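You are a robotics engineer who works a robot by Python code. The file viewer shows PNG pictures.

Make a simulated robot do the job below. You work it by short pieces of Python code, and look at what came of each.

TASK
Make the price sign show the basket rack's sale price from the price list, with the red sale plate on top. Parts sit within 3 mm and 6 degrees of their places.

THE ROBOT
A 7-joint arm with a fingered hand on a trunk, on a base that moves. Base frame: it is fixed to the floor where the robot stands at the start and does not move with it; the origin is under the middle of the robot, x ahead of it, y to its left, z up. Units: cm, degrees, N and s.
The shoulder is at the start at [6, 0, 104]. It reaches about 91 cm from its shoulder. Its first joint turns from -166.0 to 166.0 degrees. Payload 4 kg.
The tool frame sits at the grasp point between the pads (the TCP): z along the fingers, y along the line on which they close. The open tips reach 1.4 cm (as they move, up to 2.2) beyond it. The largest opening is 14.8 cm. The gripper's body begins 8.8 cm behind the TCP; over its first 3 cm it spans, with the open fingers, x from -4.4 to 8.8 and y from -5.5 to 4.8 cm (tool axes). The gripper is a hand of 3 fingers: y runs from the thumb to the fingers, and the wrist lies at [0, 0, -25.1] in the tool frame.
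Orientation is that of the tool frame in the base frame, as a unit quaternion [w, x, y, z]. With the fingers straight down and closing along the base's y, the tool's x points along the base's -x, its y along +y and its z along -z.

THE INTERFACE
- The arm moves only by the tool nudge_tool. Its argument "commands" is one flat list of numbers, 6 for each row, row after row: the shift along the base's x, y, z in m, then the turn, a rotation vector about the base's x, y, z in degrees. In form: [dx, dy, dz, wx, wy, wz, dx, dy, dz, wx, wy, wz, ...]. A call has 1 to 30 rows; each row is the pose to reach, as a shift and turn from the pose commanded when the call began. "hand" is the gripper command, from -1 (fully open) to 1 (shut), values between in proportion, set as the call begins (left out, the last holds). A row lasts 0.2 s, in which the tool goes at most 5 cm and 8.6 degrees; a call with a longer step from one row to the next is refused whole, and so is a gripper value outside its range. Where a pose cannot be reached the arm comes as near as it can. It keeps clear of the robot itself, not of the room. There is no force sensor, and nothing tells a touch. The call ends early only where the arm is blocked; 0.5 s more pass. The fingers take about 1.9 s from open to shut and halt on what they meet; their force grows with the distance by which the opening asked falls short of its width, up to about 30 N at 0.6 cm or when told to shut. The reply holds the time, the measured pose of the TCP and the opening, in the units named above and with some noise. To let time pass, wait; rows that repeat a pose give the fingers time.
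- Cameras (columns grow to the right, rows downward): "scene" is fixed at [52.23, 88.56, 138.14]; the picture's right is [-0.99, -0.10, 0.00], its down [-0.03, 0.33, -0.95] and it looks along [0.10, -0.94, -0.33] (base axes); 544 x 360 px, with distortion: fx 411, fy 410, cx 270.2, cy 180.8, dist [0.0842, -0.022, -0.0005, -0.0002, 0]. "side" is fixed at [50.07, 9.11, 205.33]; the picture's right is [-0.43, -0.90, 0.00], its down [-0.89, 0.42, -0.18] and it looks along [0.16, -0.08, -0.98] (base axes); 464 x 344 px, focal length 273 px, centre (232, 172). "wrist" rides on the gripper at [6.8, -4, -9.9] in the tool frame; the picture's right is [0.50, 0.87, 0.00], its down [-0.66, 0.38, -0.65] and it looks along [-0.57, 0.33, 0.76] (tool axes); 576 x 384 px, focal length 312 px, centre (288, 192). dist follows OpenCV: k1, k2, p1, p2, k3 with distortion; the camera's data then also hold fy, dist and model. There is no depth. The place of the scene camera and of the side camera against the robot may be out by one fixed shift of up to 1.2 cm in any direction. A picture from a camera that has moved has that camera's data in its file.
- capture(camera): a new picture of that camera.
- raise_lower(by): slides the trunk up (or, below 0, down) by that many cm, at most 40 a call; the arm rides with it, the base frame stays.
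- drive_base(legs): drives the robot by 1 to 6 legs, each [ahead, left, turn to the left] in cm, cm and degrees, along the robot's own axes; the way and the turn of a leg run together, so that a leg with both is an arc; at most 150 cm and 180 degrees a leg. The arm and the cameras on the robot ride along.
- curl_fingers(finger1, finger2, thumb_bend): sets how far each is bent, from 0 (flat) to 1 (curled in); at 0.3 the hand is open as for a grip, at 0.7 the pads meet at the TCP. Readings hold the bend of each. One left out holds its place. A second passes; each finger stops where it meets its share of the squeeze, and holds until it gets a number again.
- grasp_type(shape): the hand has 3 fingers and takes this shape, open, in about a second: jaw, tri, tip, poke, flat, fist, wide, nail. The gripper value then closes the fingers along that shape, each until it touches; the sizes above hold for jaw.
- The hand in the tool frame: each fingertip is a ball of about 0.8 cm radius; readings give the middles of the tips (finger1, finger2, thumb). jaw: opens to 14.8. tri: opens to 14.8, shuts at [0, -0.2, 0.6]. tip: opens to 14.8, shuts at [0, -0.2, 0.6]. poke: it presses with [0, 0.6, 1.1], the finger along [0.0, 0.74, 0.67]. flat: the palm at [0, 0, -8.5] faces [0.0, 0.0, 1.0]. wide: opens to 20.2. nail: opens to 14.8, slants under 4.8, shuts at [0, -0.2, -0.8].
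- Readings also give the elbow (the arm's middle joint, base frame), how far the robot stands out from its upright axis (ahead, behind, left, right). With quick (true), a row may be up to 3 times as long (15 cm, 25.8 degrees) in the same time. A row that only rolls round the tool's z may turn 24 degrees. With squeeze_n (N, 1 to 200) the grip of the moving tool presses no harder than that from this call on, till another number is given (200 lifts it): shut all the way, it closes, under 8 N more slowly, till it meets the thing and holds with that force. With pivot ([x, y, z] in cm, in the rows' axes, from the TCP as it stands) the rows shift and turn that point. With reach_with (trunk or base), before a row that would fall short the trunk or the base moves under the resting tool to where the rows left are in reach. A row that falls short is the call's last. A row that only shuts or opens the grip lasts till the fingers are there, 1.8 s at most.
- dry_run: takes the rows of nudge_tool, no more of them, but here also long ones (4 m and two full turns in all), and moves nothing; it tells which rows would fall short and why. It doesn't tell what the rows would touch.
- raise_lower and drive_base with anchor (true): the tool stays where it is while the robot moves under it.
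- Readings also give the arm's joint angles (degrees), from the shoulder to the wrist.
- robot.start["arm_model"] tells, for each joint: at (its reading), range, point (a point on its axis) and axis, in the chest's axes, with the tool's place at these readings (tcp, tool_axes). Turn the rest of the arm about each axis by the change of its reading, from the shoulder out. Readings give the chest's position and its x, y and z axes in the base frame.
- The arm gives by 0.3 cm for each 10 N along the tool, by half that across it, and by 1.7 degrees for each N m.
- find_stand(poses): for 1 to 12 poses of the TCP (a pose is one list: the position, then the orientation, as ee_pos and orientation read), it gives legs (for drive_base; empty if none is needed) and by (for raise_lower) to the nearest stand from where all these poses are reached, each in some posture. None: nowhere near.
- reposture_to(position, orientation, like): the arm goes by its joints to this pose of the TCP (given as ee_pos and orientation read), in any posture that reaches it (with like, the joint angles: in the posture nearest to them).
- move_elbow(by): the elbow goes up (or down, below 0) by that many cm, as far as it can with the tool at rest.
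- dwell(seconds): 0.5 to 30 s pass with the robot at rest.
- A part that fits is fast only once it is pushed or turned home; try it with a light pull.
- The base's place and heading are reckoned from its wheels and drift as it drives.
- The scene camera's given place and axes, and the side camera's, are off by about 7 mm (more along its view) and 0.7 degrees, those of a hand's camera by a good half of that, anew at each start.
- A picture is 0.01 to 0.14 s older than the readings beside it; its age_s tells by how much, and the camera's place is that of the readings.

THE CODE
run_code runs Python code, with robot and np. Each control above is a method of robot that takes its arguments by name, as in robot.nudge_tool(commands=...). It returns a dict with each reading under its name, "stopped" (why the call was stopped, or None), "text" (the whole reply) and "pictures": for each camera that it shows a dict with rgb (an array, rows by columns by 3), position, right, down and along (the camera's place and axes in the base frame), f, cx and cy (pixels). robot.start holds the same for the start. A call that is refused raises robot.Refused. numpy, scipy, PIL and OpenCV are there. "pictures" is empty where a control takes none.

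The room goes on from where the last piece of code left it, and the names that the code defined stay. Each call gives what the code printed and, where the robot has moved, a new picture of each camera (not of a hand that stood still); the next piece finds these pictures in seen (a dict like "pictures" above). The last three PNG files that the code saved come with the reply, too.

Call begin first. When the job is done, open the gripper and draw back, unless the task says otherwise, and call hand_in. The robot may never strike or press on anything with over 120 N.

Request:
begin()

```text
The code runs in /workdir/runs/start0.
clock: 0.0
ee_pos: [31.84, -23.5, 117.57]
orientation: [0.001, 0.0, 1.0, 0.0]
opening: 14.78
shape: jaw
bend: [0.3, 0.3, 0.3]
fingertips: [[7.12, 4.12, 0.54], [-7.14, 4.19, 0.61], [-0.01, -8.17, 0.58]]
joint angles: [-26.5, -3.8, -65.1, 89.5, -3.4, 92.2, -128.7]
elbow: [6.91, -3.37, 137.74]
trunk travel left (down, up): [-47.5, 11.5]
robot x, y, heading: [-0.07, -0.23, -0.0]
stands out: [40.1, 28.5, 33.2, 32.7]
chest position: [0.07, 0.01, 103.95]
chest axes: [[1.0, 0.0, 0.0], [0.0, 1.0, 0.0], [0.0, 0.0, 1.0]]
at 0 s; pictures: scene, wrist, side
```

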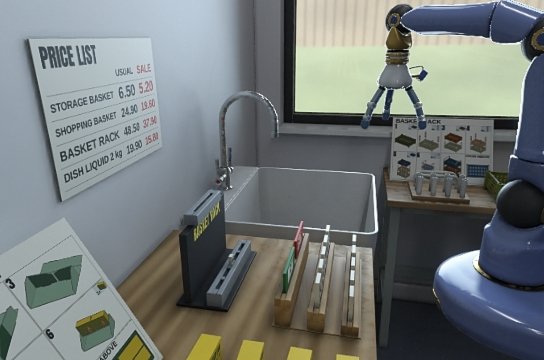

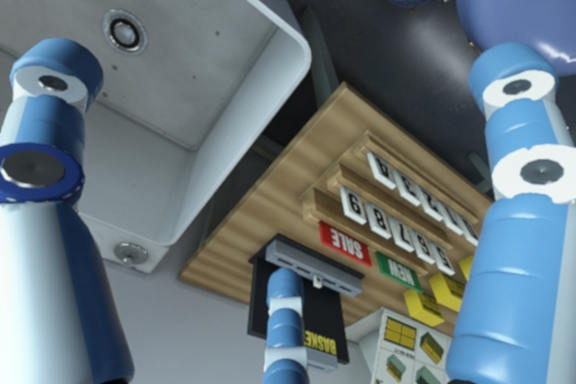

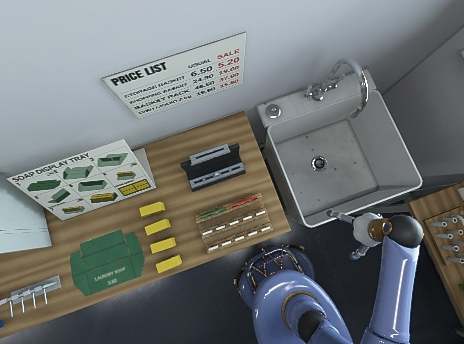

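```python
from PIL import Image
import cv2, os
print(os.getcwd())
print({k:v for k,v in robot.start.items() if k not in('pictures',)})
P=robot.start['pictures']
for k,v in P.items():
    print(k,{a:b for a,b in v.items() if a!='rgb'})
def up(img,box,s,name):
    x0,y0,x1,y1=box
    im=Image.fromarray(img[y0:y1,x0:x1]).resize(((x1-x0)*s,(y1-y0)*s),Image.BICUBIC); im.save(name)
up(P['scene']['rgb'],(20,30,180,210),6,'a.png')
up(P['scene']['rgb'],(160,170,390,360),5,'b.png')
up(P['side']['rgb'],(130,110,310,280),6,'c.png')
```

```text
/workdir/runs/start0
{'stopped': None, 'text': 'clock: 0.0\nee_pos: [31.84, -23.5, 117.57]\norientation: [0.001, 0.0, 1.0, 0.0]\nopening: 14.78\nshape: jaw\nbend: [0.3, 0.3, 0.3]\nfingertips: [[7.12, 4.12, 0.54], [-7.14, 4.19, 0.61], [-0.01, -8.17, 0.58]]\njoint angles: [-26.5, -3.8, -65.1, 89.5, -3.4, 92.2, -128.7]\nelbow: [6.91, -3.37, 137.74]\ntrunk travel left (down, up): [-47.5, 11.5]\nrobot x, y, heading: [-0.07, -0.23, -0.0]\nstands out: [40.1, 28.5, 33.2, 32.7]\nchest position: [0.07, 0.01, 103.95]\nchest axes: [[1.0, 0.0, 0.0], [0.0, 1.0, 0.0], [0.0, 0.0, 1.0]]', 'clock': 0.0, 'ee_pos': [31.84, -23.5, 117.57], 'orientation': [0.001, 0.0, 1.0, 0.0], 'opening': 14.78, 'shape': 'jaw', 'bend': [0.3, 0.3, 0.3], 'fingertips': [[7.12, 4.12, 0.54], [-7.14, 4.19, 0.61], [-0.01, -8.17, 0.58]], 'joint angles': [-26.5, -3.8, -65.1, 89.5, -3.4, 92.2, -128.7], 'elbow': [6.91, -3.37, 137.74], 'trunk travel left (down, up)': [-47.5, 11.5], 'robot x, y, heading': [-0.07, -0.23, -0.0], 'stands out': [40.1, 28.5, 33.2, 32.7], 'chest position': [0.07, 0.01, 103.95], 'chest axes': [[1.0, 0.0, 0.0], [0.0, 1.0, 0.0], [0.0, 0.0, 1.0]], 'arm_model': {'at': [-26.47, -3.78, -65.12, 89.45, -3.43, 92.15, -128.74], 'range': [[-164.0, 164.0], [-84.0, 118.0], [-147.0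, 147.0], [2.0, 147.0], [-164.0, 164.0], [-115.0, 115.0], [-172.0, 172.0]], 'point': [[6.0, 0.0, -16.17], [6.0, 0.0, 0.02], [5.4, -0.3, 10.1], [6.86, -3.27, 33.71], [14.69, -9.83, 37.73], [31.83, -23.58, 38.55], [31.83, -23.58, 31.55]], 'axis': [[0.0, 0.0, -1.0], [-0.4457, 0.8952, 0.0], [-0.059, -0.0294, 0.9978], [0.6229, 0.78, 0.0598], [0.7795, -0.6253, 0.0372], [0.6257, 0.78, 0.0], [-0.0003, 0.0002, -1.0]], 'slides': [False, False, False, False, False, False, False], 'tcp': [31.82, -23.58, 13.49], 'tool_axes': [[-1.0, 0.0, 0.0003], [0.0, 1.0, 0.0002], [-0.0003, 0.0002, -1.0]]}}
scene {'position': array([ 52.23,  88.56, 138.14]), 'right': array([-0.9949, -0.1011,  0.    ]), 'down': array([-0.033 ,  0.3253, -0.9451]), 'along': array([ 0.0955, -0.9402, -0.3269]), 'f': 411.0, 'cx': 270.2, 'cy': 180.8, 'fy': 410.0, 'dist': array([ 0.0842, -0.022 , -0.0005, -0.0002,  0.    ]), 'model': 'radial', 'age_s': 0.084}
wrist {'position': array([ 25.04, -27.54, 127.38]), 'right': array([-5.005e-01,  8.657e-01,  1.000e-04]), 'down': array([0.6548, 0.3786, 0.6542]), 'along': array([ 0.5663,  0.3275, -0.7563]), 'f': 312.1, 'cx': 288.0, 'cy': 192.0, 'age_s': 0.028}
side {'position': array([ 50.07,   9.11, 205.33]), 'right': array([-0.4298, -0.9029,  0.    ]), 'down': array([-0.8884,  0.4229, -0.1785]), 'along': array([ 0.1612, -0.0767, -0.9839]), 'f': 273.0, 'cx': 232.0, 'cy': 172.0, 'age_s': 0.093}
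at 0 s; pictures: a.png, b.png, c.png
```

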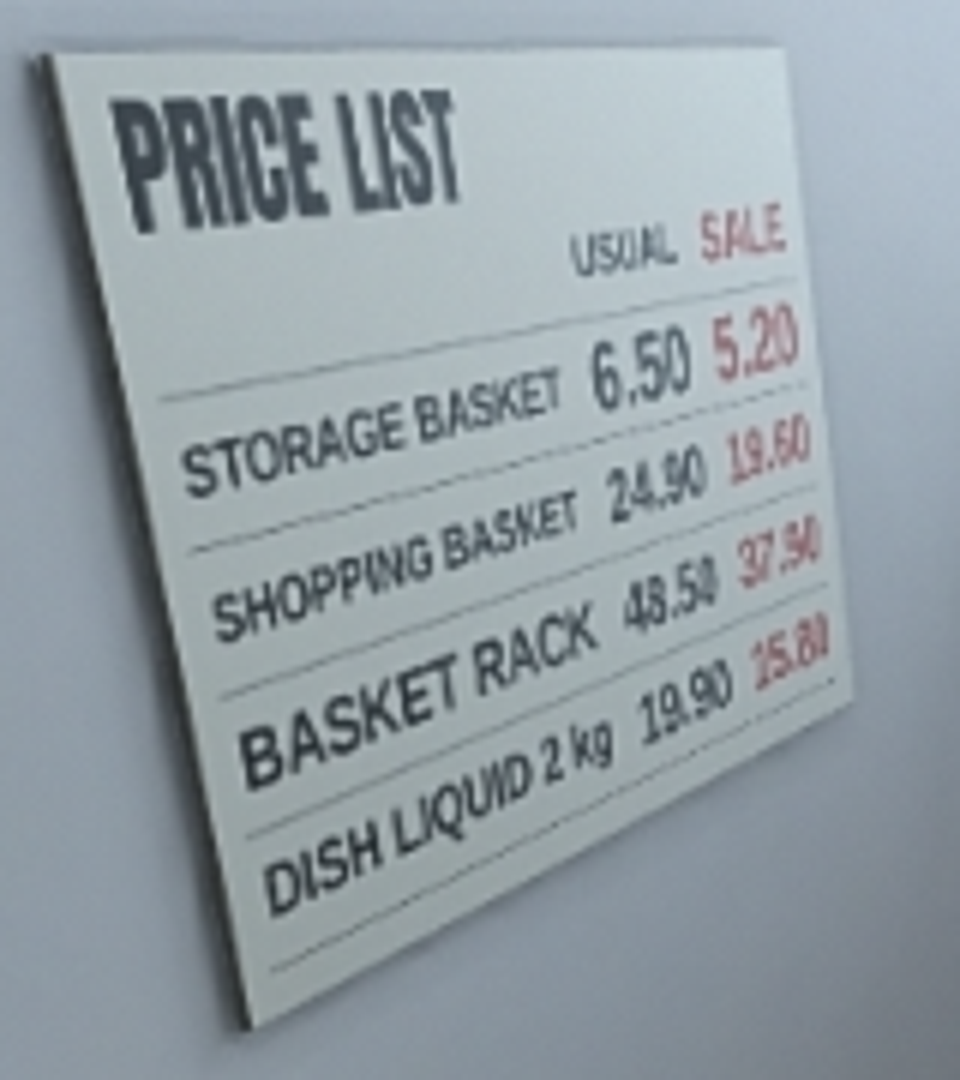

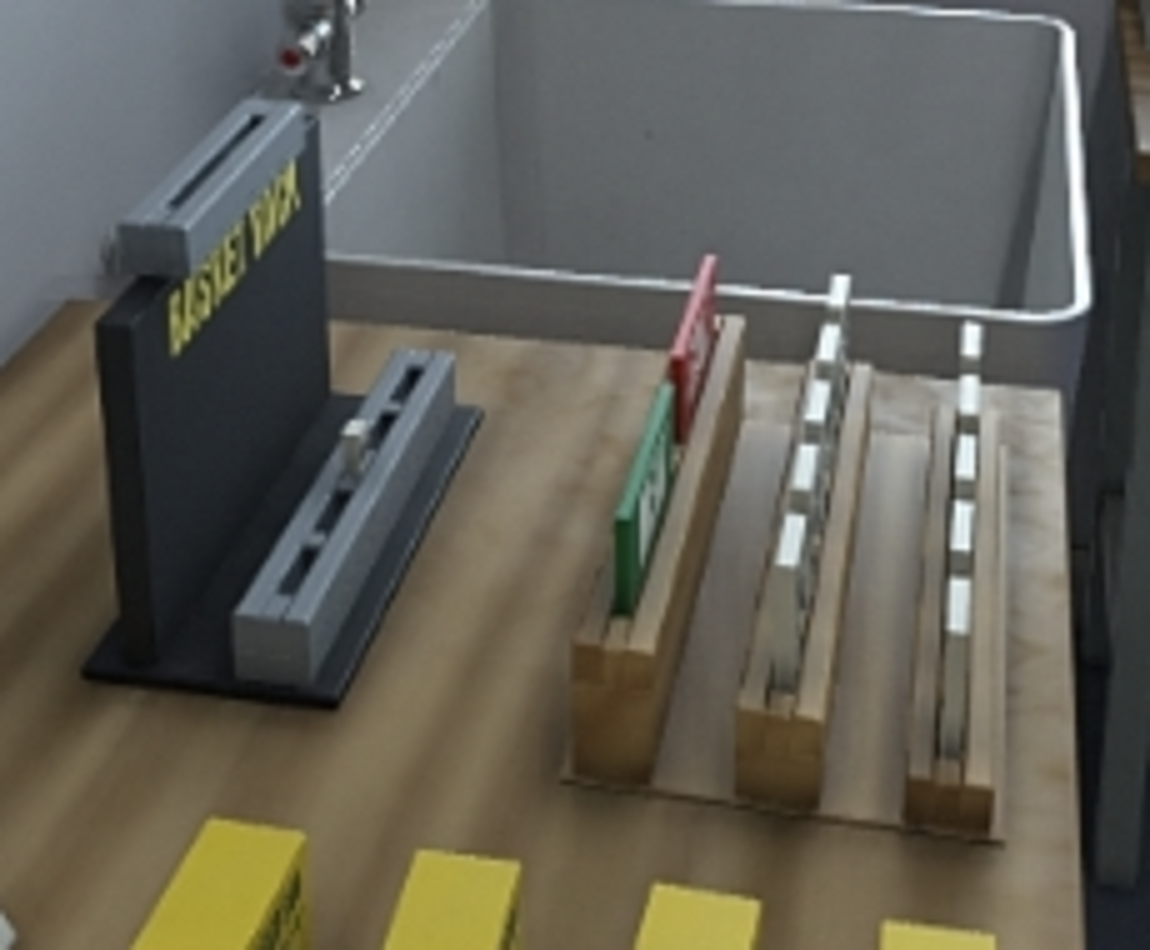

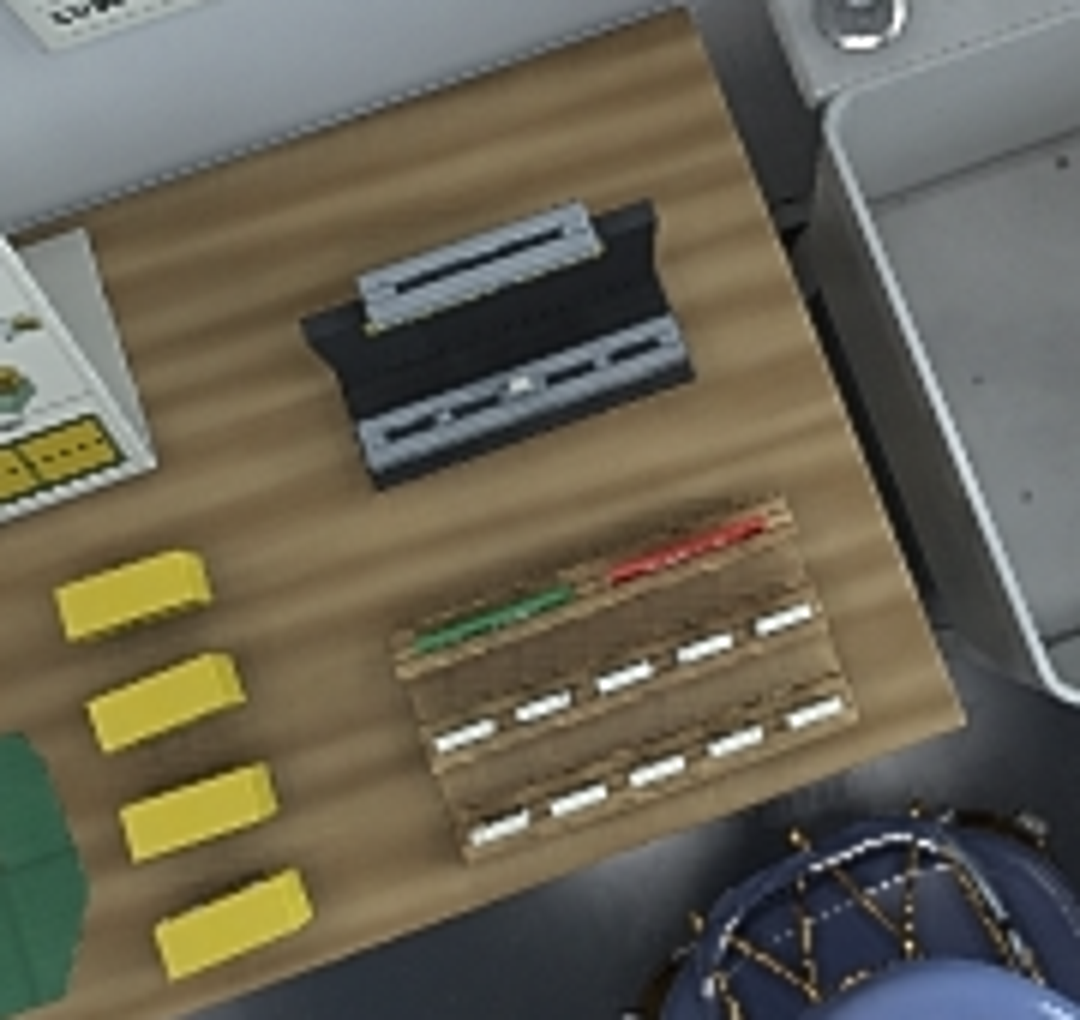

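```python
from scipy.spatial.transform import Rotation as Rot
def ray(c,u,v):
    if 'dist' in c and c['dist'] is not None:
        K=np.array([[c['f'],0,c['cx']],[0,c.get('fy',c['f']),c['cy']],[0,0,1.]])
        x,y=cv2.undistortPoints(np.array([[[u,v]]],float),K,np.array(c['dist']))[0,0]
    else:
        x=(u-c['cx'])/c['f'];y=(v-c['cy'])/c['f']
    d=np.array(c['right'])*x+np.array(c['down'])*y+np.array(c['along'])
    return np.array(c['position'],float),d/np.linalg.norm(d)
def proj(c,p):
    p=np.atleast_2d(np.array(p,float))-c['position']
    q=np.stack([p@c['right'],p@c['down'],p@c['along']],1)
    if 'dist' in c:
        K=np.array([[c['f'],0,c['cx']],[0,c.get('fy',c['f']),c['cy']],[0,0,1.]])
        return cv2.projectPoints(q,np.zeros(3),np.zeros(3),K,np.array(c['dist']))[0][:,0]
    return np.stack([c['cx']+c['f']*q[:,0]/q[:,2],c['cy']+c['f']*q[:,1]/q[:,2]],1)
def tri(obs):
    A=np.zeros((3,3));b=np.zeros(3);rs=[]
    for c,u,v in obs:
        o,d=ray(c,u,v);M=np.eye(3)-np.outer(d,d);A+=M;b+=M@o;rs.append((o,d))
    p=np.linalg.solve(A,b)
    return p,[round(float(np.linalg.norm(np.cross(p-o,d))),2) for o,d in rs]
def onz(c,u,v,z):
    o,d=ray(c,u,v);return o+d*(z-o[2])/d[2]
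np.set_printoptions(precision=2,suppress=True,linewidth=150)
S=P['scene'];D=P['side']
def sc(u,v): return (S,160+u/5-.5,170+v/5-.5)
def sd(u,v): return (D,130+u/6-.5,110+v/6-.5)
pts={'table corner front':((1060,392),(965,720)),'table corner back':((68,300),(688,8)),
'sign base front L':((338,705),(378,490)),'sign base front R':((485,410),(693,377)),
'top slot L':((175,207),(397,289)),'top slot R':((260,117),(562,235)),
'dot':((355,425),(520,382)),
'red top L':((678,355),(612,577)),'red top R':((711,257),(765,521)),
'green top L':((625,515),(417,645)),
'5 top':((790,540),(465,735)),'9 top':((840,285),(783,617)),'0 top':((958,605),(500,828)),'4 top':((971,338),(815,713)),
'slot1':((298,570),(410,429)),'slot4':((407,383),(638,347))}
for k,(a,b) in pts.items(): print(k,*tri([sc(*a),sd(*b)]))
print(tri([(S,28,39),(D,101,79)]),tri([(S,150,38),(D,246,31)]),tri([(S,61,201),(D,139,121)]),tri([(S,162,147),(D,247,83)]))
```

```text
table corner front [ 35.76 -12.1   85.09] [0.45, 0.45]
table corner back [ 92.59 -17.97  85.1 ] [0.89, 0.89]
sign base front L [68.72 19.06 85.86] [0.65, 0.65]
sign base front R [66.16 -5.38 86.02] [0.83, 0.83]
top slot L [ 76.79  11.17 104.15] [0.79, 0.79]
top slot R [ 75.65   0.28 104.07] [0.65, 0.65]
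dot [70.41  6.43 91.5 ] [0.73, 0.73]
red top L [55.39  6.62 95.84] [0.38, 0.38]
red top R [54.3  -4.23 95.7 ] [0.44, 0.44]
green top L [56.86 20.13 95.95] [0.41, 0.41]
5 top [50.41 19.78 95.04] [0.23, 0.23]
9 top [48.07 -2.5  95.3 ] [0.46, 0.46]
0 top [44.01 20.39 93.06] [0.16, 0.16]
4 top [41.62 -1.83 93.14] [0.26, 0.26]
slot1 [71.17 14.92 89.31] [0.66, 0.66]
slot4 [69.56 -2.4  88.98] [0.71, 0.71]
(array([ 97.45,  23.84, 138.17]), [1.25, 1.25]) (array([ 93.76, -16.72, 138.3 ]), [1.11, 1.11]) (array([ 96.53,  23.95, 110.78]), [0.62, 0.62]) (array([ 93.48, -18.19, 109.97]), [0.56, 0.56])
at 0 s; pictures: none, as the robot has not moved
```

```python
import time,datetime
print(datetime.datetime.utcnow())
def q2R(q): return Rot.from_quat([q[1],q[2],q[3],q[0]]).as_matrix()
def R2q(R):
    q=Rot.from_matrix(R).as_quat(); return [q[3],q[0],q[1],q[2]]
up(S['rgb'],(340,0,450,140),7,'a.png')
up(D['rgb'],(170,35,260,115),10,'b.png')
for h in (0,0.5,0.7,0.8,0.9,1.0):
    r=robot.nudge_tool(commands=[0,0,0,0,0,0],hand=h)
    print(h,r['opening'],r['fingertips'],r['bend'],r['clock'],r['ee_pos'])
print(r['text'], r['pictures'].keys())
up(r['pictures']['scene']['rgb'],(340,0,450,140),7,'c.png')
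```

```text
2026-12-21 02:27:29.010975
0 7.19 [[3.76, 2.19, 0.67], [-3.76, 2.23, 0.59], [-0.04, -4.42, 0.58]] [0.51, 0.51, 0.5] 2.1 [31.84, -23.5, 117.57]
0.5 3.59 [[2.23, 1.35, 0.61], [-2.21, 1.31, 0.57], [0.05, -2.59, 0.54]] [0.6, 0.6, 0.6] 3.6 [31.84, -23.5, 117.57]
0.7 2.06 [[1.47, 0.73, 0.53], [-1.46, 0.79, 0.54], [0.03, -1.81, 0.55]] [0.66, 0.66, 0.65] 4.9 [31.84, -23.51, 117.57]
0.8 1.37 [[0.76, 0.4, 0.33], [-0.7, 0.39, 0.3], [0.04, -1.15, 0.39]] [0.7, 0.7, 0.66] 6.0 [31.84, -23.5, 117.57]
0.9 0.75 [[0.66, 0.32, 0.45], [-0.77, 0.39, 0.36], [-0.02, -0.89, 0.4]] [0.71, 0.71, 0.68] 6.8 [31.84, -23.51, 117.57]
1.0 0.0 [[0.55, 0.29, 0.54], [-0.53, 0.27, 0.44], [-0.05, -0.67, 0.52]] [0.71, 0.71, 0.7] 7.8 [31.84, -23.5, 117.57]
clock: 7.8
ee_pos: [31.84, -23.5, 117.57]
orientation: [0.001, 0.0, 1.0, 0.0]
opening: 0.0
shape: jaw
bend: [0.71, 0.71, 0.7]
fingertips: [[0.55, 0.29, 0.54], [-0.53, 0.27, 0.44], [-0.05, -0.67, 0.52]]
joint angles: [-26.5, -3.8, -65.1, 89.5, -3.4, 92.2, -128.7]
elbow: [6.91, -3.37, 137.74]
joints allow a turn about the tool's z of: [300.0, -90.0]
trunk travel left (down, up): [-47.5, 11.5]
robot x, y, heading: [-0.07, -0.23, -0.0]
stands out: [37.1, 28.5, 33.2, 29.6]
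chest position: [0.07, 0.01, 103.95]
chest axes: [[1.0, 0.0, 0.0], [0.0, 1.0, 0.0], [0.0, 0.0, 1.0]] dict_keys([])
Traceback (most recent call last):
  File "code3", line 13, in <module>
    up(r['pictures']['scene']['rgb'],(340,0,450,140),7,'c.png')
       ~~~~~~~~~~~~~^^^^^^^^^
KeyError: 'scene'
at 8 s; pictures: scene, wrist, side, a.png, b.png
```

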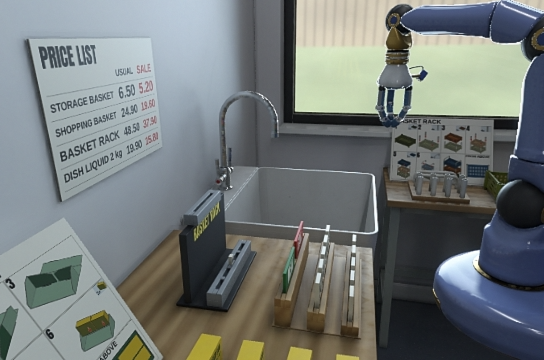

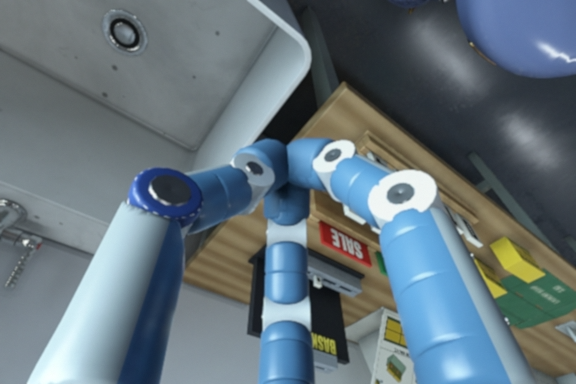

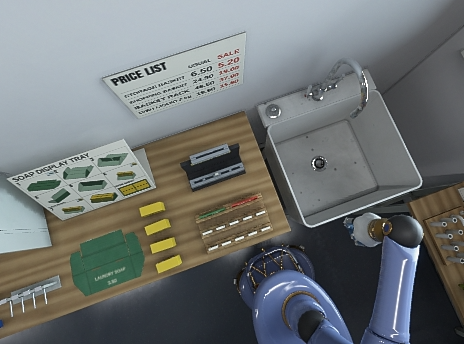

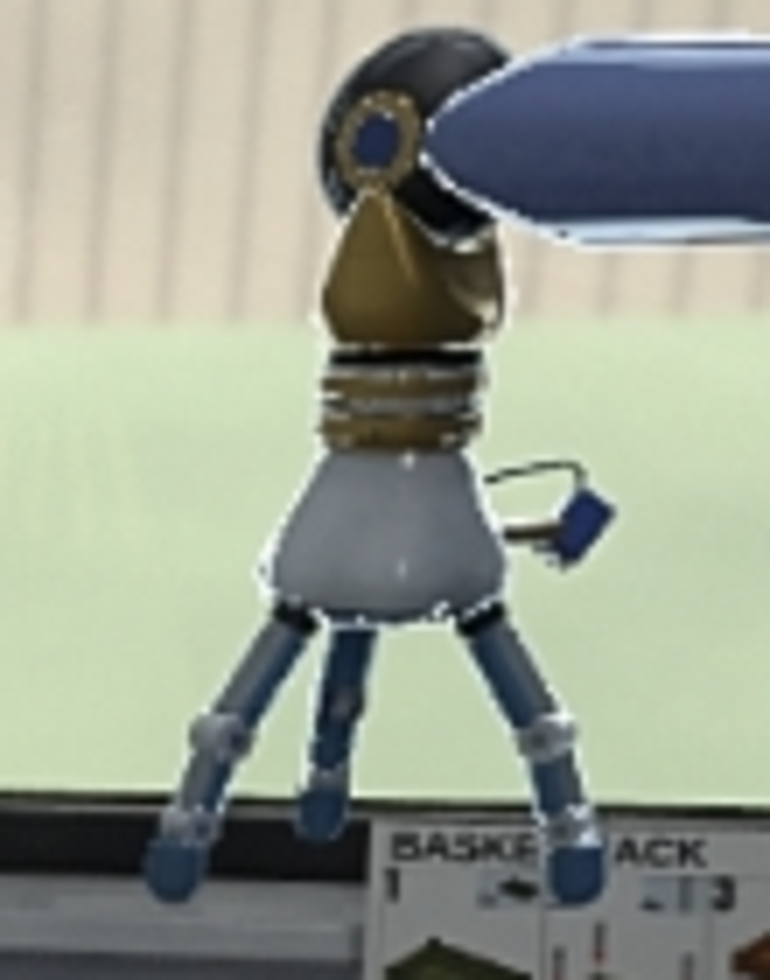

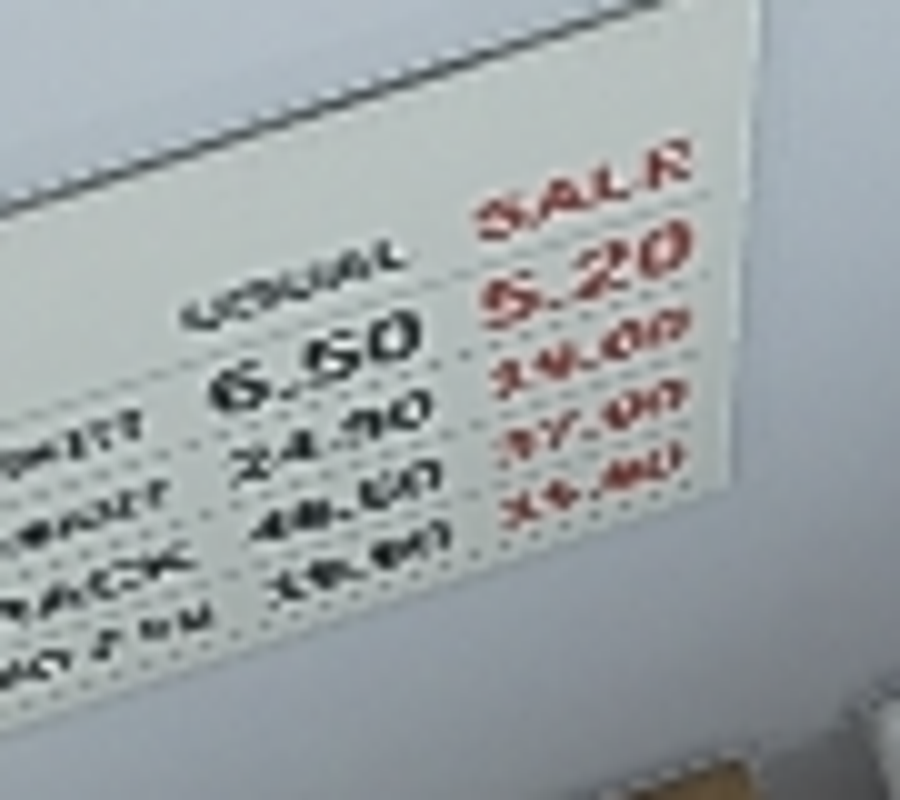

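```python
last=r
def pose(r=None):
    r=r or last
    return np.array(r['ee_pos']),q2R(r['orientation'])
cmd_p,cmd_R=np.array([31.84,-23.5,117.57]),q2R([0,0,1,0])
def rows_to(p,R,step=2.5,astep=5.,p0=None,R0=None):
    p0=cmd_p if p0 is None else p0; R0=cmd_R if R0 is None else R0
    d=np.array(p,float)-p0; w=Rot.from_matrix(R@R0.T).as_rotvec(degrees=True)
    n=max(1,int(np.ceil(max(np.linalg.norm(d)/step,np.linalg.norm(w)/astep))))
    return d,w,n
def go(p,R=None,step=2.5,astep=5.,verbose=True,**kw):
    global cmd_p,cmd_R,last
    R=cmd_R if R is None else R
    p=np.array(p,float)
    while True:
        d,w,n=rows_to(p,R,step,astep)
        m=min(n,30); rows=[]
        for i in range(1,m+1): rows+=list(d*i/n/100)+list(w*i/n)
        last=robot.nudge_tool(commands=[float(x) for x in rows],**kw)
        cmd_p=cmd_p+d*m/n; cmd_R=Rot.from_rotvec(w*m/n,degrees=True).as_matrix()@cmd_R
        pm,Rm=pose()
        e=pm-cmd_p; ea=Rot.from_matrix(Rm@cmd_R.T).as_rotvec(degrees=True)
        if last['stopped'] or np.linalg.norm(e)>1.5:
            print('STOP',last['text']); cmd_p,cmd_R=pm,Rm; return False
        if m==n: break
    if verbose: print('at',pm,'err',e,'aerr',ea,'open',last['opening'],'t',last['clock'])
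    return True
def dry(p,R):
    d,w,n=rows_to(p,R)
    return robot.dry_run(commands=[float(x) for x in list(d/100)+list(w)])['text']
def cap(name='wrist'):
    global last
    r=robot.capture(camera=name); c=r['pictures'][name]
    c=dict(c)
    if 'ee_pos' in r: c['tp'],c['tR']=pose(r)
    else: c['tp'],c['tR']=pose()
    return c
Rz=lambda a:Rot.from_euler('z',a,degrees=True).as_matrix()
Ry=lambda a:Rot.from_euler('y',a,degrees=True).as_matrix()
Rx=lambda a:Rot.from_euler('x',a,degrees=True).as_matrix()
R0=q2R([0,0,1,0])
Rl=Ry(-42)@Rz(-30)@R0
print(dry([68,-3,124],Rl))
go([68,-3,124],Rl,hand=-1)
r=robot.capture(camera='wrist'); print(r.keys(), r['text'])
c=cap(); Image.fromarray(c['rgb'][::-1,::-1]).resize((1152,768),Image.BICUBIC).save('a.png')
```

```text
every row is in reach
fingertips at the last pose, as now bent (base frame): [[68.1, -2.6, 123.3], [68.7, -3.1, 123.9], [68.1, -3.6, 123.3]]
at [ 68.    -3.03 123.73] err [ 0.   -0.03 -0.27] aerr [0.15 0.23 0.17] open 14.73 t 11.8
dict_keys(['stopped', 'text', 'taken', 'pictures']) taken
at 12 s; pictures: scene, wrist, side, a.png
```

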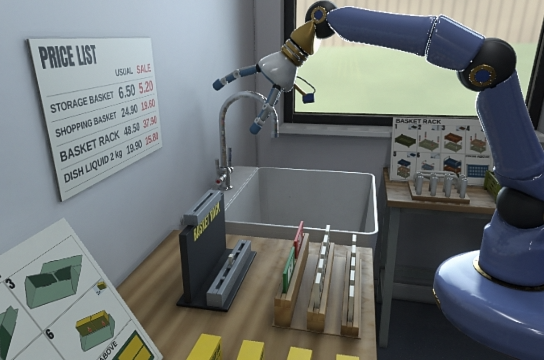

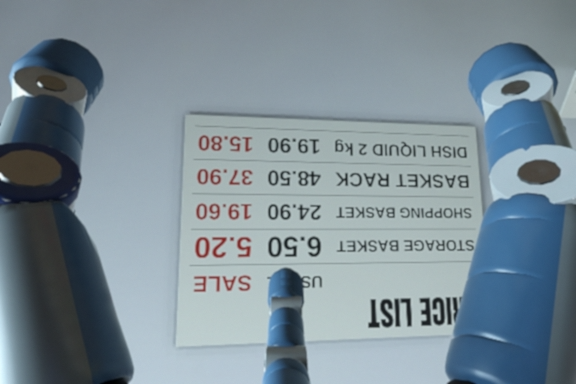

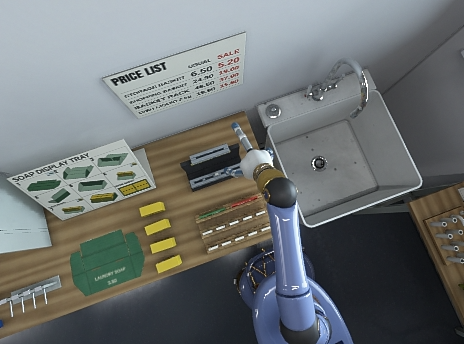

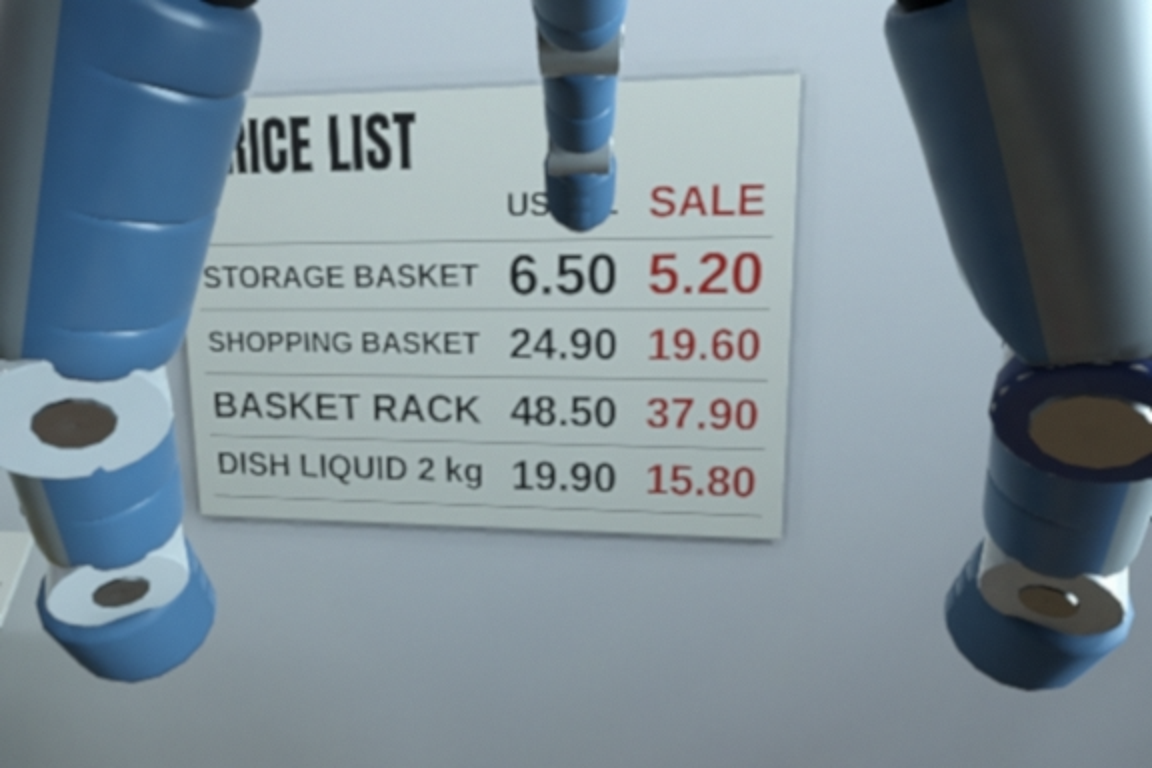

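```python
views={}
def snap(name,show=None,s=2,flip=True):
    robot.dwell(seconds=0.5) if False else None
    c=cap(); views[name]=c
    if show:
        im=c['rgb'][::-1,::-1] if flip else c['rgb']
        Image.fromarray(im).resize((576*s,384*s),Image.BICUBIC).save(show)
    return c
def settle(t=0.5):
    global last
    last=robot.dwell(seconds=t); return last
RF=Rz(-35.7)@R0
go([60,7,112],RF); settle(); snap('f1','a.png')
go([42,9,106],RF); settle(); snap('f2','b.png')
go([68,6,112],Ry(20)@RF); settle(); snap('f3','c.png')
print(last['text'])
```

```text
at [ 59.95   6.86 111.81] err [-0.05 -0.14 -0.19] aerr [-0.29  0.21  0.06] open 14.73 t 14.0
at [ 41.85   8.98 105.87] err [-0.15 -0.02 -0.13] aerr [-0.14 -0.07  0.06] open 14.73 t 16.5
STOP clock: 18.8
ee_pos: [58.04, 7.01, 109.72]
orientation: [-0.104, 0.305, 0.946, -0.034]
opening: 14.73
shape: jaw
bend: [0.3, 0.3, 0.3]
fingertips: [[7.14, 4.11, 0.57], [-7.06, 4.09, 0.57], [0.01, -8.24, 0.61]]
joint angles: [-18.9, 49.6, -41.3, 33.1, 30.4, 115.8, -57.4]
elbow: [32.75, 6.56, 123.82]
out of reach, approached as far as the arm can: row 7 (row 7: joint 6 at its end (1 is at the shoulder); short by 0.4 cm and 0.0 degrees)
joints allow a turn about the tool's z of: [230.0, -120.0]
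trunk travel left (down, up): [-47.5, 11.5]
robot x, y, heading: [-0.07, -0.23, -0.0]
stands out: [68.2, 28.5, 33.2, 26.1]
chest position: [0.05, 0.05, 103.96]
chest axes: [[1.0, 0.0001, 0.0002], [-0.0001, 1.0, -0.0004], [-0.0002, 0.0004, 1.0]]
clock: 19.3
ee_pos: [58.08, 6.99, 109.73]
orientation: [-0.103, 0.305, 0.946, -0.033]
opening: 14.73
shape: jaw
bend: [0.3, 0.3, 0.3]
fingertips: [[7.14, 4.11, 0.57], [-7.06, 4.09, 0.57], [0.01, -8.24, 0.61]]
joint angles: [-19.0, 49.5, -41.3, 33.3, 30.4, 115.6, -57.4]
elbow: [32.58, 6.66, 123.55]
trunk travel left (down, up): [-47.5, 11.5]
robot x, y, heading: [-0.07, -0.23, -0.0]
stands out: [68.2, 28.5, 33.2, 26.1]
chest position: [0.09, 0.02, 103.96]
chest axes: [[1.0, -0.0001, -0.0002], [0.0001, 1.0, -0.0001], [0.0002, 0.0001, 1.0]]
at 19 s; pictures: scene, wrist, side, a.png, b.png, c.png
```

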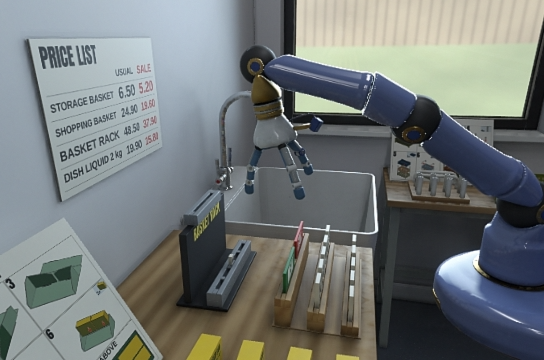

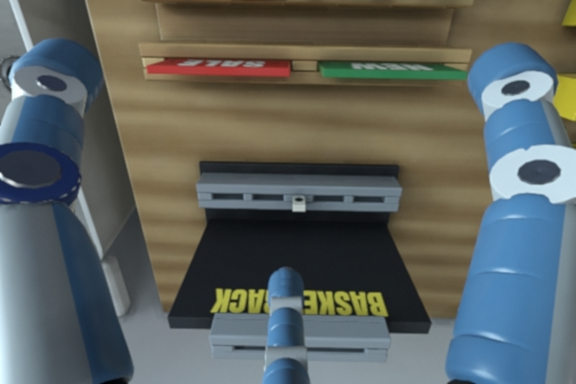

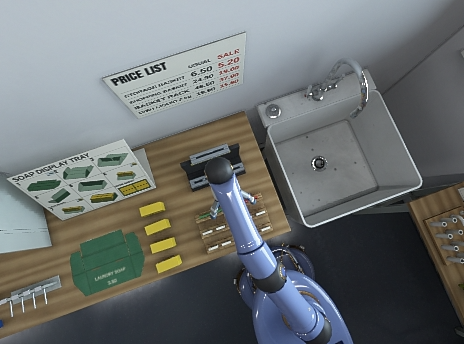

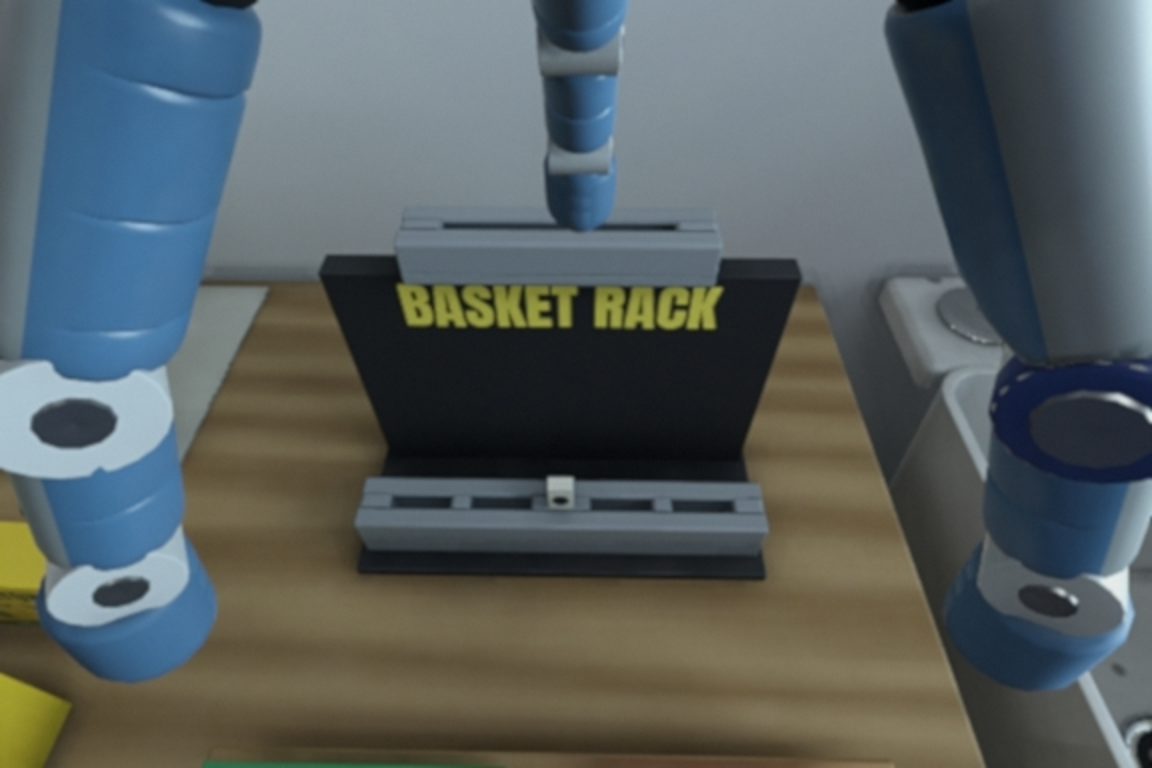

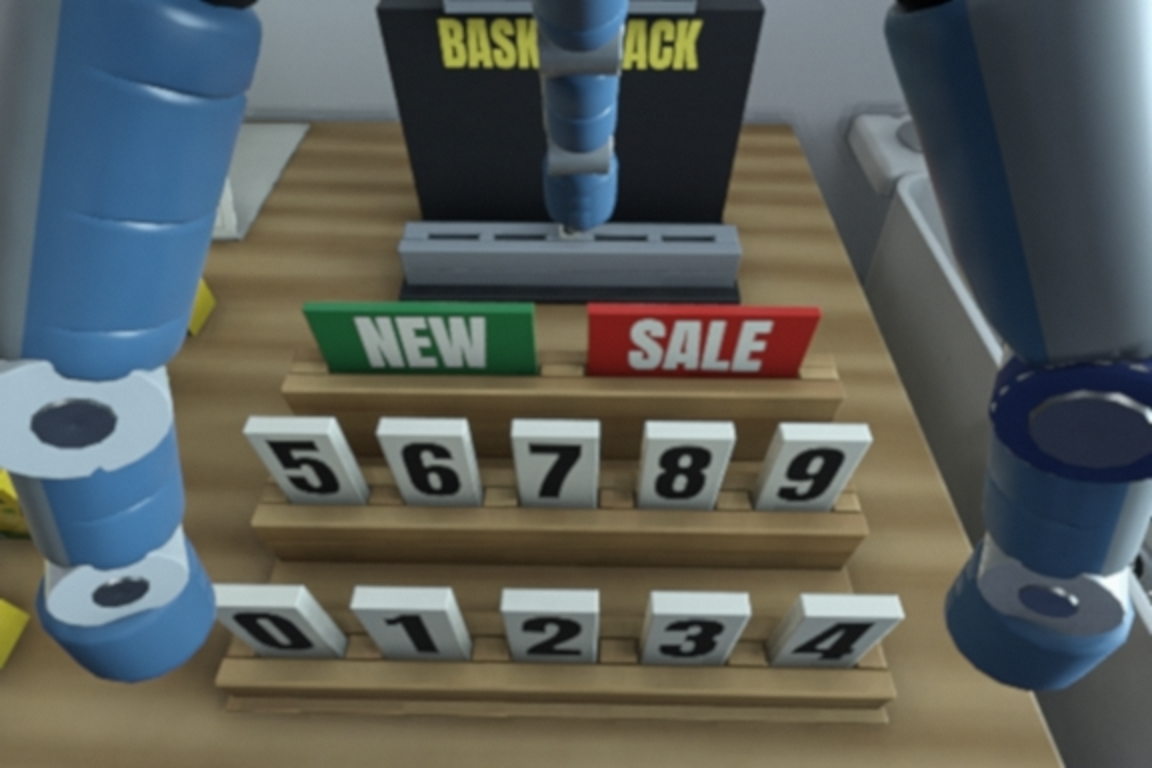

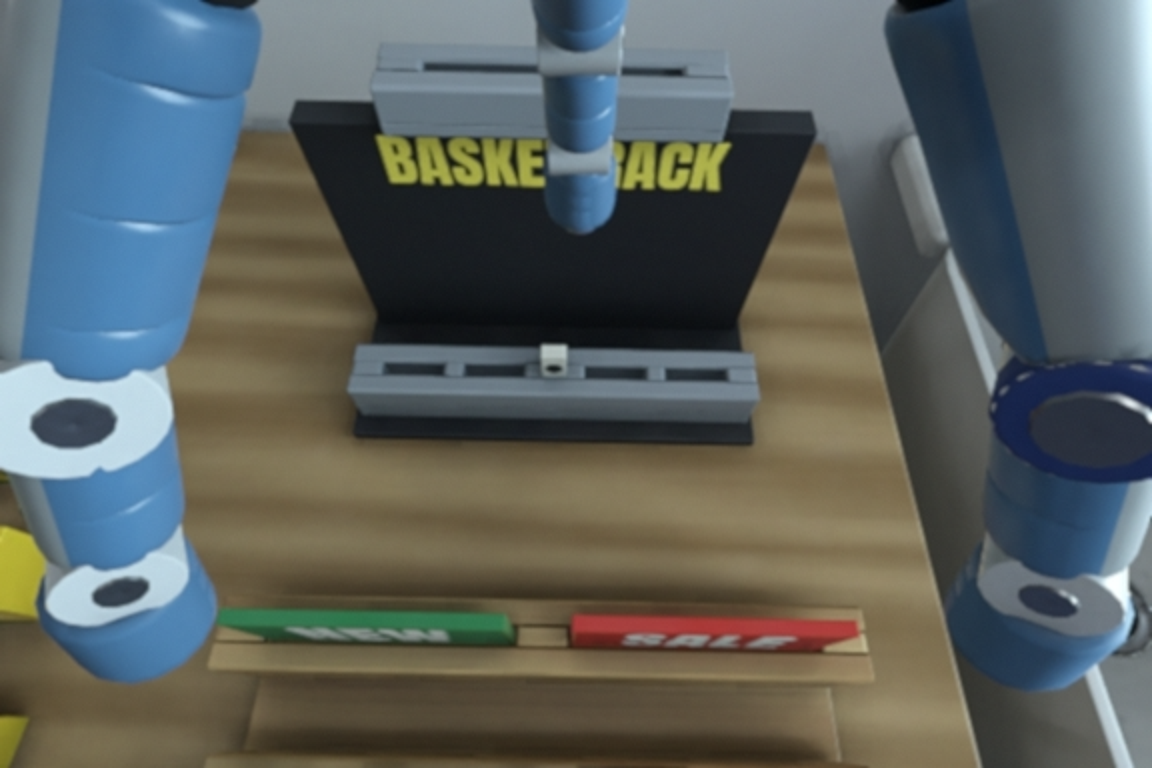

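```python
up(P['wrist']['rgb'],(200,0,576,260),3,'a.png')
RA=Rz(-95.7)@R0
qA=R2q(RA)
print(robot.find_stand(poses=[[76.2,5.7,112]+qA,[71.2,15,92]+qA,[69.5,-2.4,92]+qA,[44,20,92]+qA,[42,3,92]+qA])['text'])
go([45,0,112],RF)
r=robot.raise_lower(by=10,anchor=True); last=r; print(r['text'])
cmd_p,cmd_R=pose()
```

```text
legs: [[15.0, 7.5, 0.0], [0.0, 0.0, 60.0]]
by: 10.0
at [ 44.93   0.05 111.77] err [-0.07  0.05 -0.23] aerr [-0.03 -0.47 -0.05] open 14.73 t 20.9
clock: 23.0
ee_pos: [44.96, 0.11, 111.79]
orientation: [0.002, 0.306, 0.952, 0.0]
opening: 14.73
shape: jaw
bend: [0.3, 0.3, 0.3]
fingertips: [[7.14, 4.11, 0.57], [-7.06, 4.09, 0.57], [0.01, -8.24, 0.61]]
joint angles: [-42.8, 10.3, -47.6, 107.2, 8.2, 65.8, -62.0]
elbow: [13.88, 3.6, 146.41]
trunk travel left (down, up): [-57.5, 1.5]
robot x, y, heading: [-0.07, -0.23, -0.0]
stands out: [54.1, 28.5, 33.2, 26.1]
chest position: [0.02, 0.04, 114.03]
chest axes: [[1.0, 0.0, -0.0001], [0.0, 1.0, -0.0001], [0.0001, 0.0001, 1.0]]
at 23 s; pictures: scene, wrist, side, a.png
```

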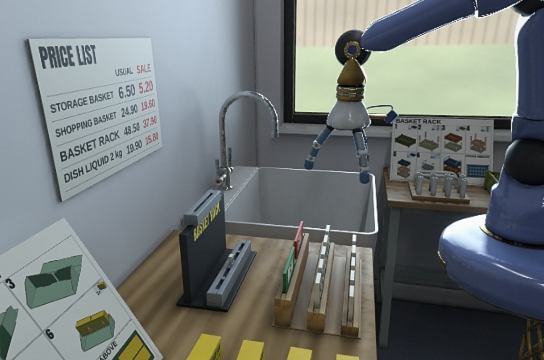

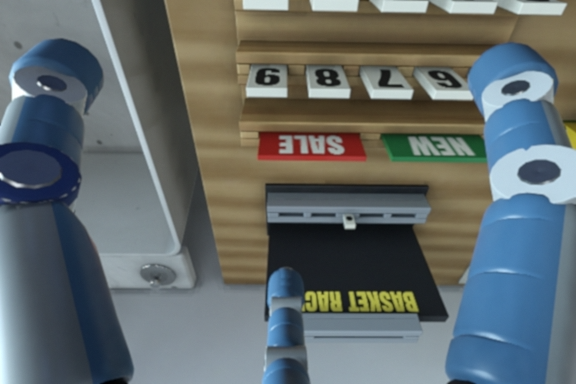

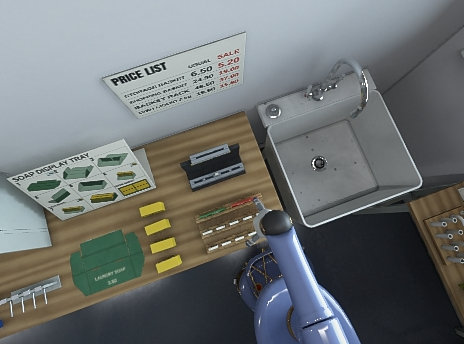

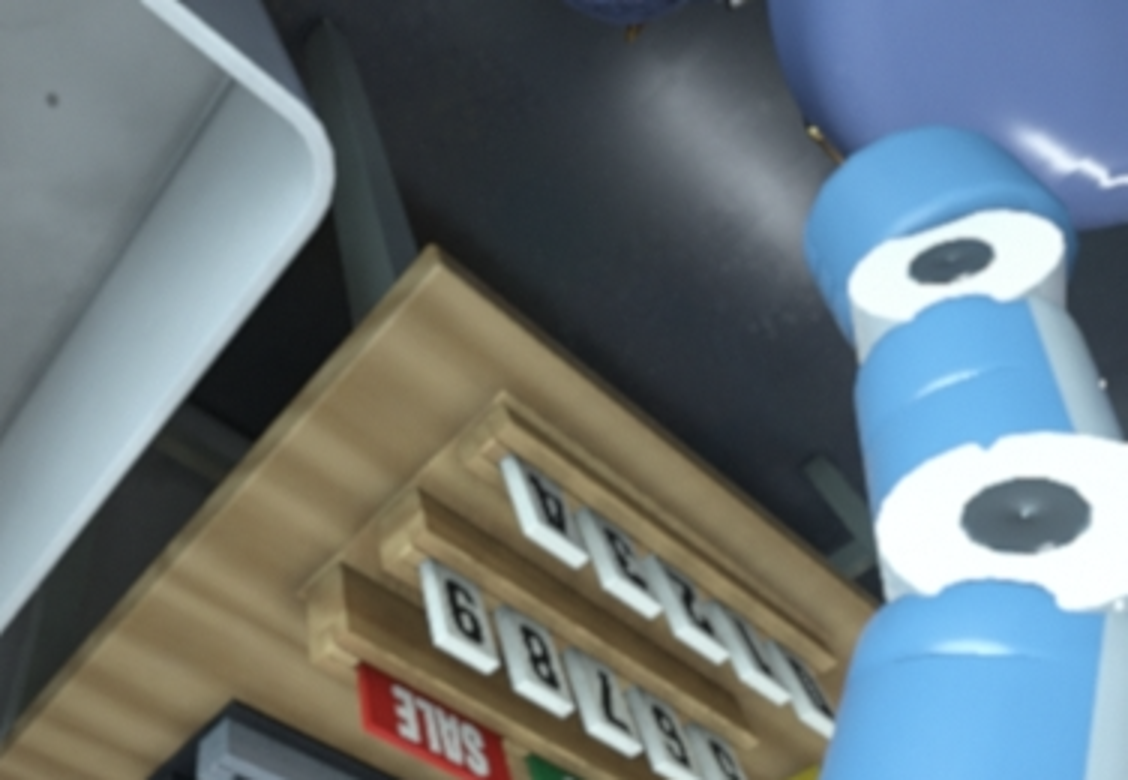

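```python
W=P['wrist']
print('leg foot',onz(W,200+325/3,20/3,0),onz(W,200+305/3,50/3,0),'far leg',onz(W,200+815/3,460/3,0))
D2=seen['side']
up(D['rgb'],(200,210,380,344),6,'a.png')
for z in (10,20,30):
    print(z,[onz(D,u,v,z)[:2] for u,v in [(237,280),(246,262),(262,249),(282,243),(303,247),(314,268)]])
```

```text
leg foot [41.16 -9.84  0.  ] [ 45.05 -10.23   0.  ] far leg [54.04 92.65  0.  ]
10 [array([13.37, 22.83]), array([21.27, 12.18]), array([24.27, -1.59]), array([ 21.9 , -15.93]), array([ 13.26, -27.83]), array([ -2.24, -28.06])]
20 [array([15.25, 22.13]), array([22.75, 12.03]), array([25.59, -1.04]), array([ 23.35, -14.65]), array([ 15.15, -25.94]), array([  0.44, -26.16])]
30 [array([17.13, 21.42]), array([24.22, 11.87]), array([26.91, -0.49]), array([ 24.79, -13.37]), array([ 17.03, -24.05]), array([  3.12, -24.26])]
at 23 s; pictures: a.png
```

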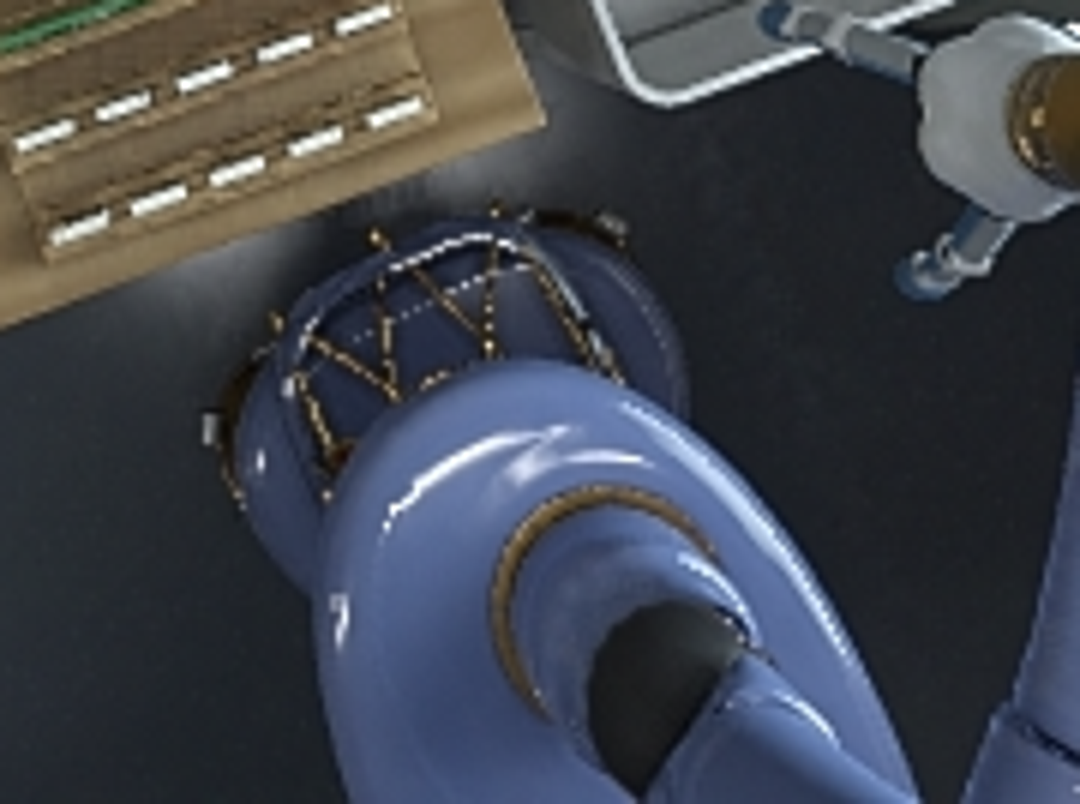

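```python
r=robot.drive_base(legs=[[0,7,0],[11,0,0]]); last=r; print(r['text'])
cmd_p,cmd_R=pose()
for p in ([76.2,5.7,113],[76.2,5.7,108],[71.2,15,99],[69.5,-2.4,92],[44,20,92],[42,3,92]):
    print(p,dry(p,RA))
```

```text
clock: 25.3
ee_pos: [56.1, 7.01, 111.9]
orientation: [0.002, 0.305, 0.952, 0.001]
opening: 14.73
shape: jaw
bend: [0.3, 0.3, 0.3]
fingertips: [[7.14, 4.11, 0.57], [-7.06, 4.09, 0.57], [0.01, -8.24, 0.61]]
joint angles: [-42.7, 10.3, -47.6, 107.1, 8.3, 66.0, -62.1]
elbow: [25.18, 10.56, 146.4]
trunk travel left (down, up): [-57.5, 1.5]
robot x, y, heading: [11.23, 6.95, 0.1]
stands out: [54.1, 34.9, 33.2, 29.9]
chest position: [11.0, 6.84, 113.98]
chest axes: [[1.0, 0.002, 0.0003], [-0.002, 1.0, 0.0], [-0.0003, 0.0, 1.0]]
[76.2, 5.7, 113] every row is in reach
fingertips at the last pose, as now bent (base frame): [[81.0, 12.4, 112.4], [79.6, -1.7, 112.4], [68.0, 6.6, 112.4]]
[76.2, 5.7, 108] every row is in reach
fingertips at the last pose, as now bent (base frame): [[81.0, 12.4, 107.4], [79.6, -1.7, 107.4], [68.0, 6.6, 107.4]]
[71.2, 15, 99] every row is in reach
fingertips at the last pose, as now bent (base frame): [[76.0, 21.7, 98.4], [74.6, 7.6, 98.4], [63.0, 15.9, 98.4]]
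[69.5, -2.4, 92] every row is in reach
fingertips at the last pose, as now bent (base frame): [[74.3, 4.3, 91.4], [72.9, -9.8, 91.4], [61.3, -1.5, 91.4]]
[44, 20, 92] every row is in reach
fingertips at the last pose, as now bent (base frame): [[48.8, 26.7, 91.4], [47.4, 12.6, 91.4], [35.8, 20.9, 91.4]]
[42, 3, 92] would fall short: row 1 (row 1: joint 4 at its end (1 is at the shoulder); short by 0.8 cm and 2.0 degrees; the last pose is in reach with the trunk moved by -5.0 cm; with reach_with the robot looks for a place from which the rows are in reach)
fingertips at the last pose, as now bent (base frame): [[46.8, 9.7, 91.4], [45.4, -4.4, 91.4], [33.8, 3.9, 91.4]]
at 25 s; pictures: scene, wrist, side
```

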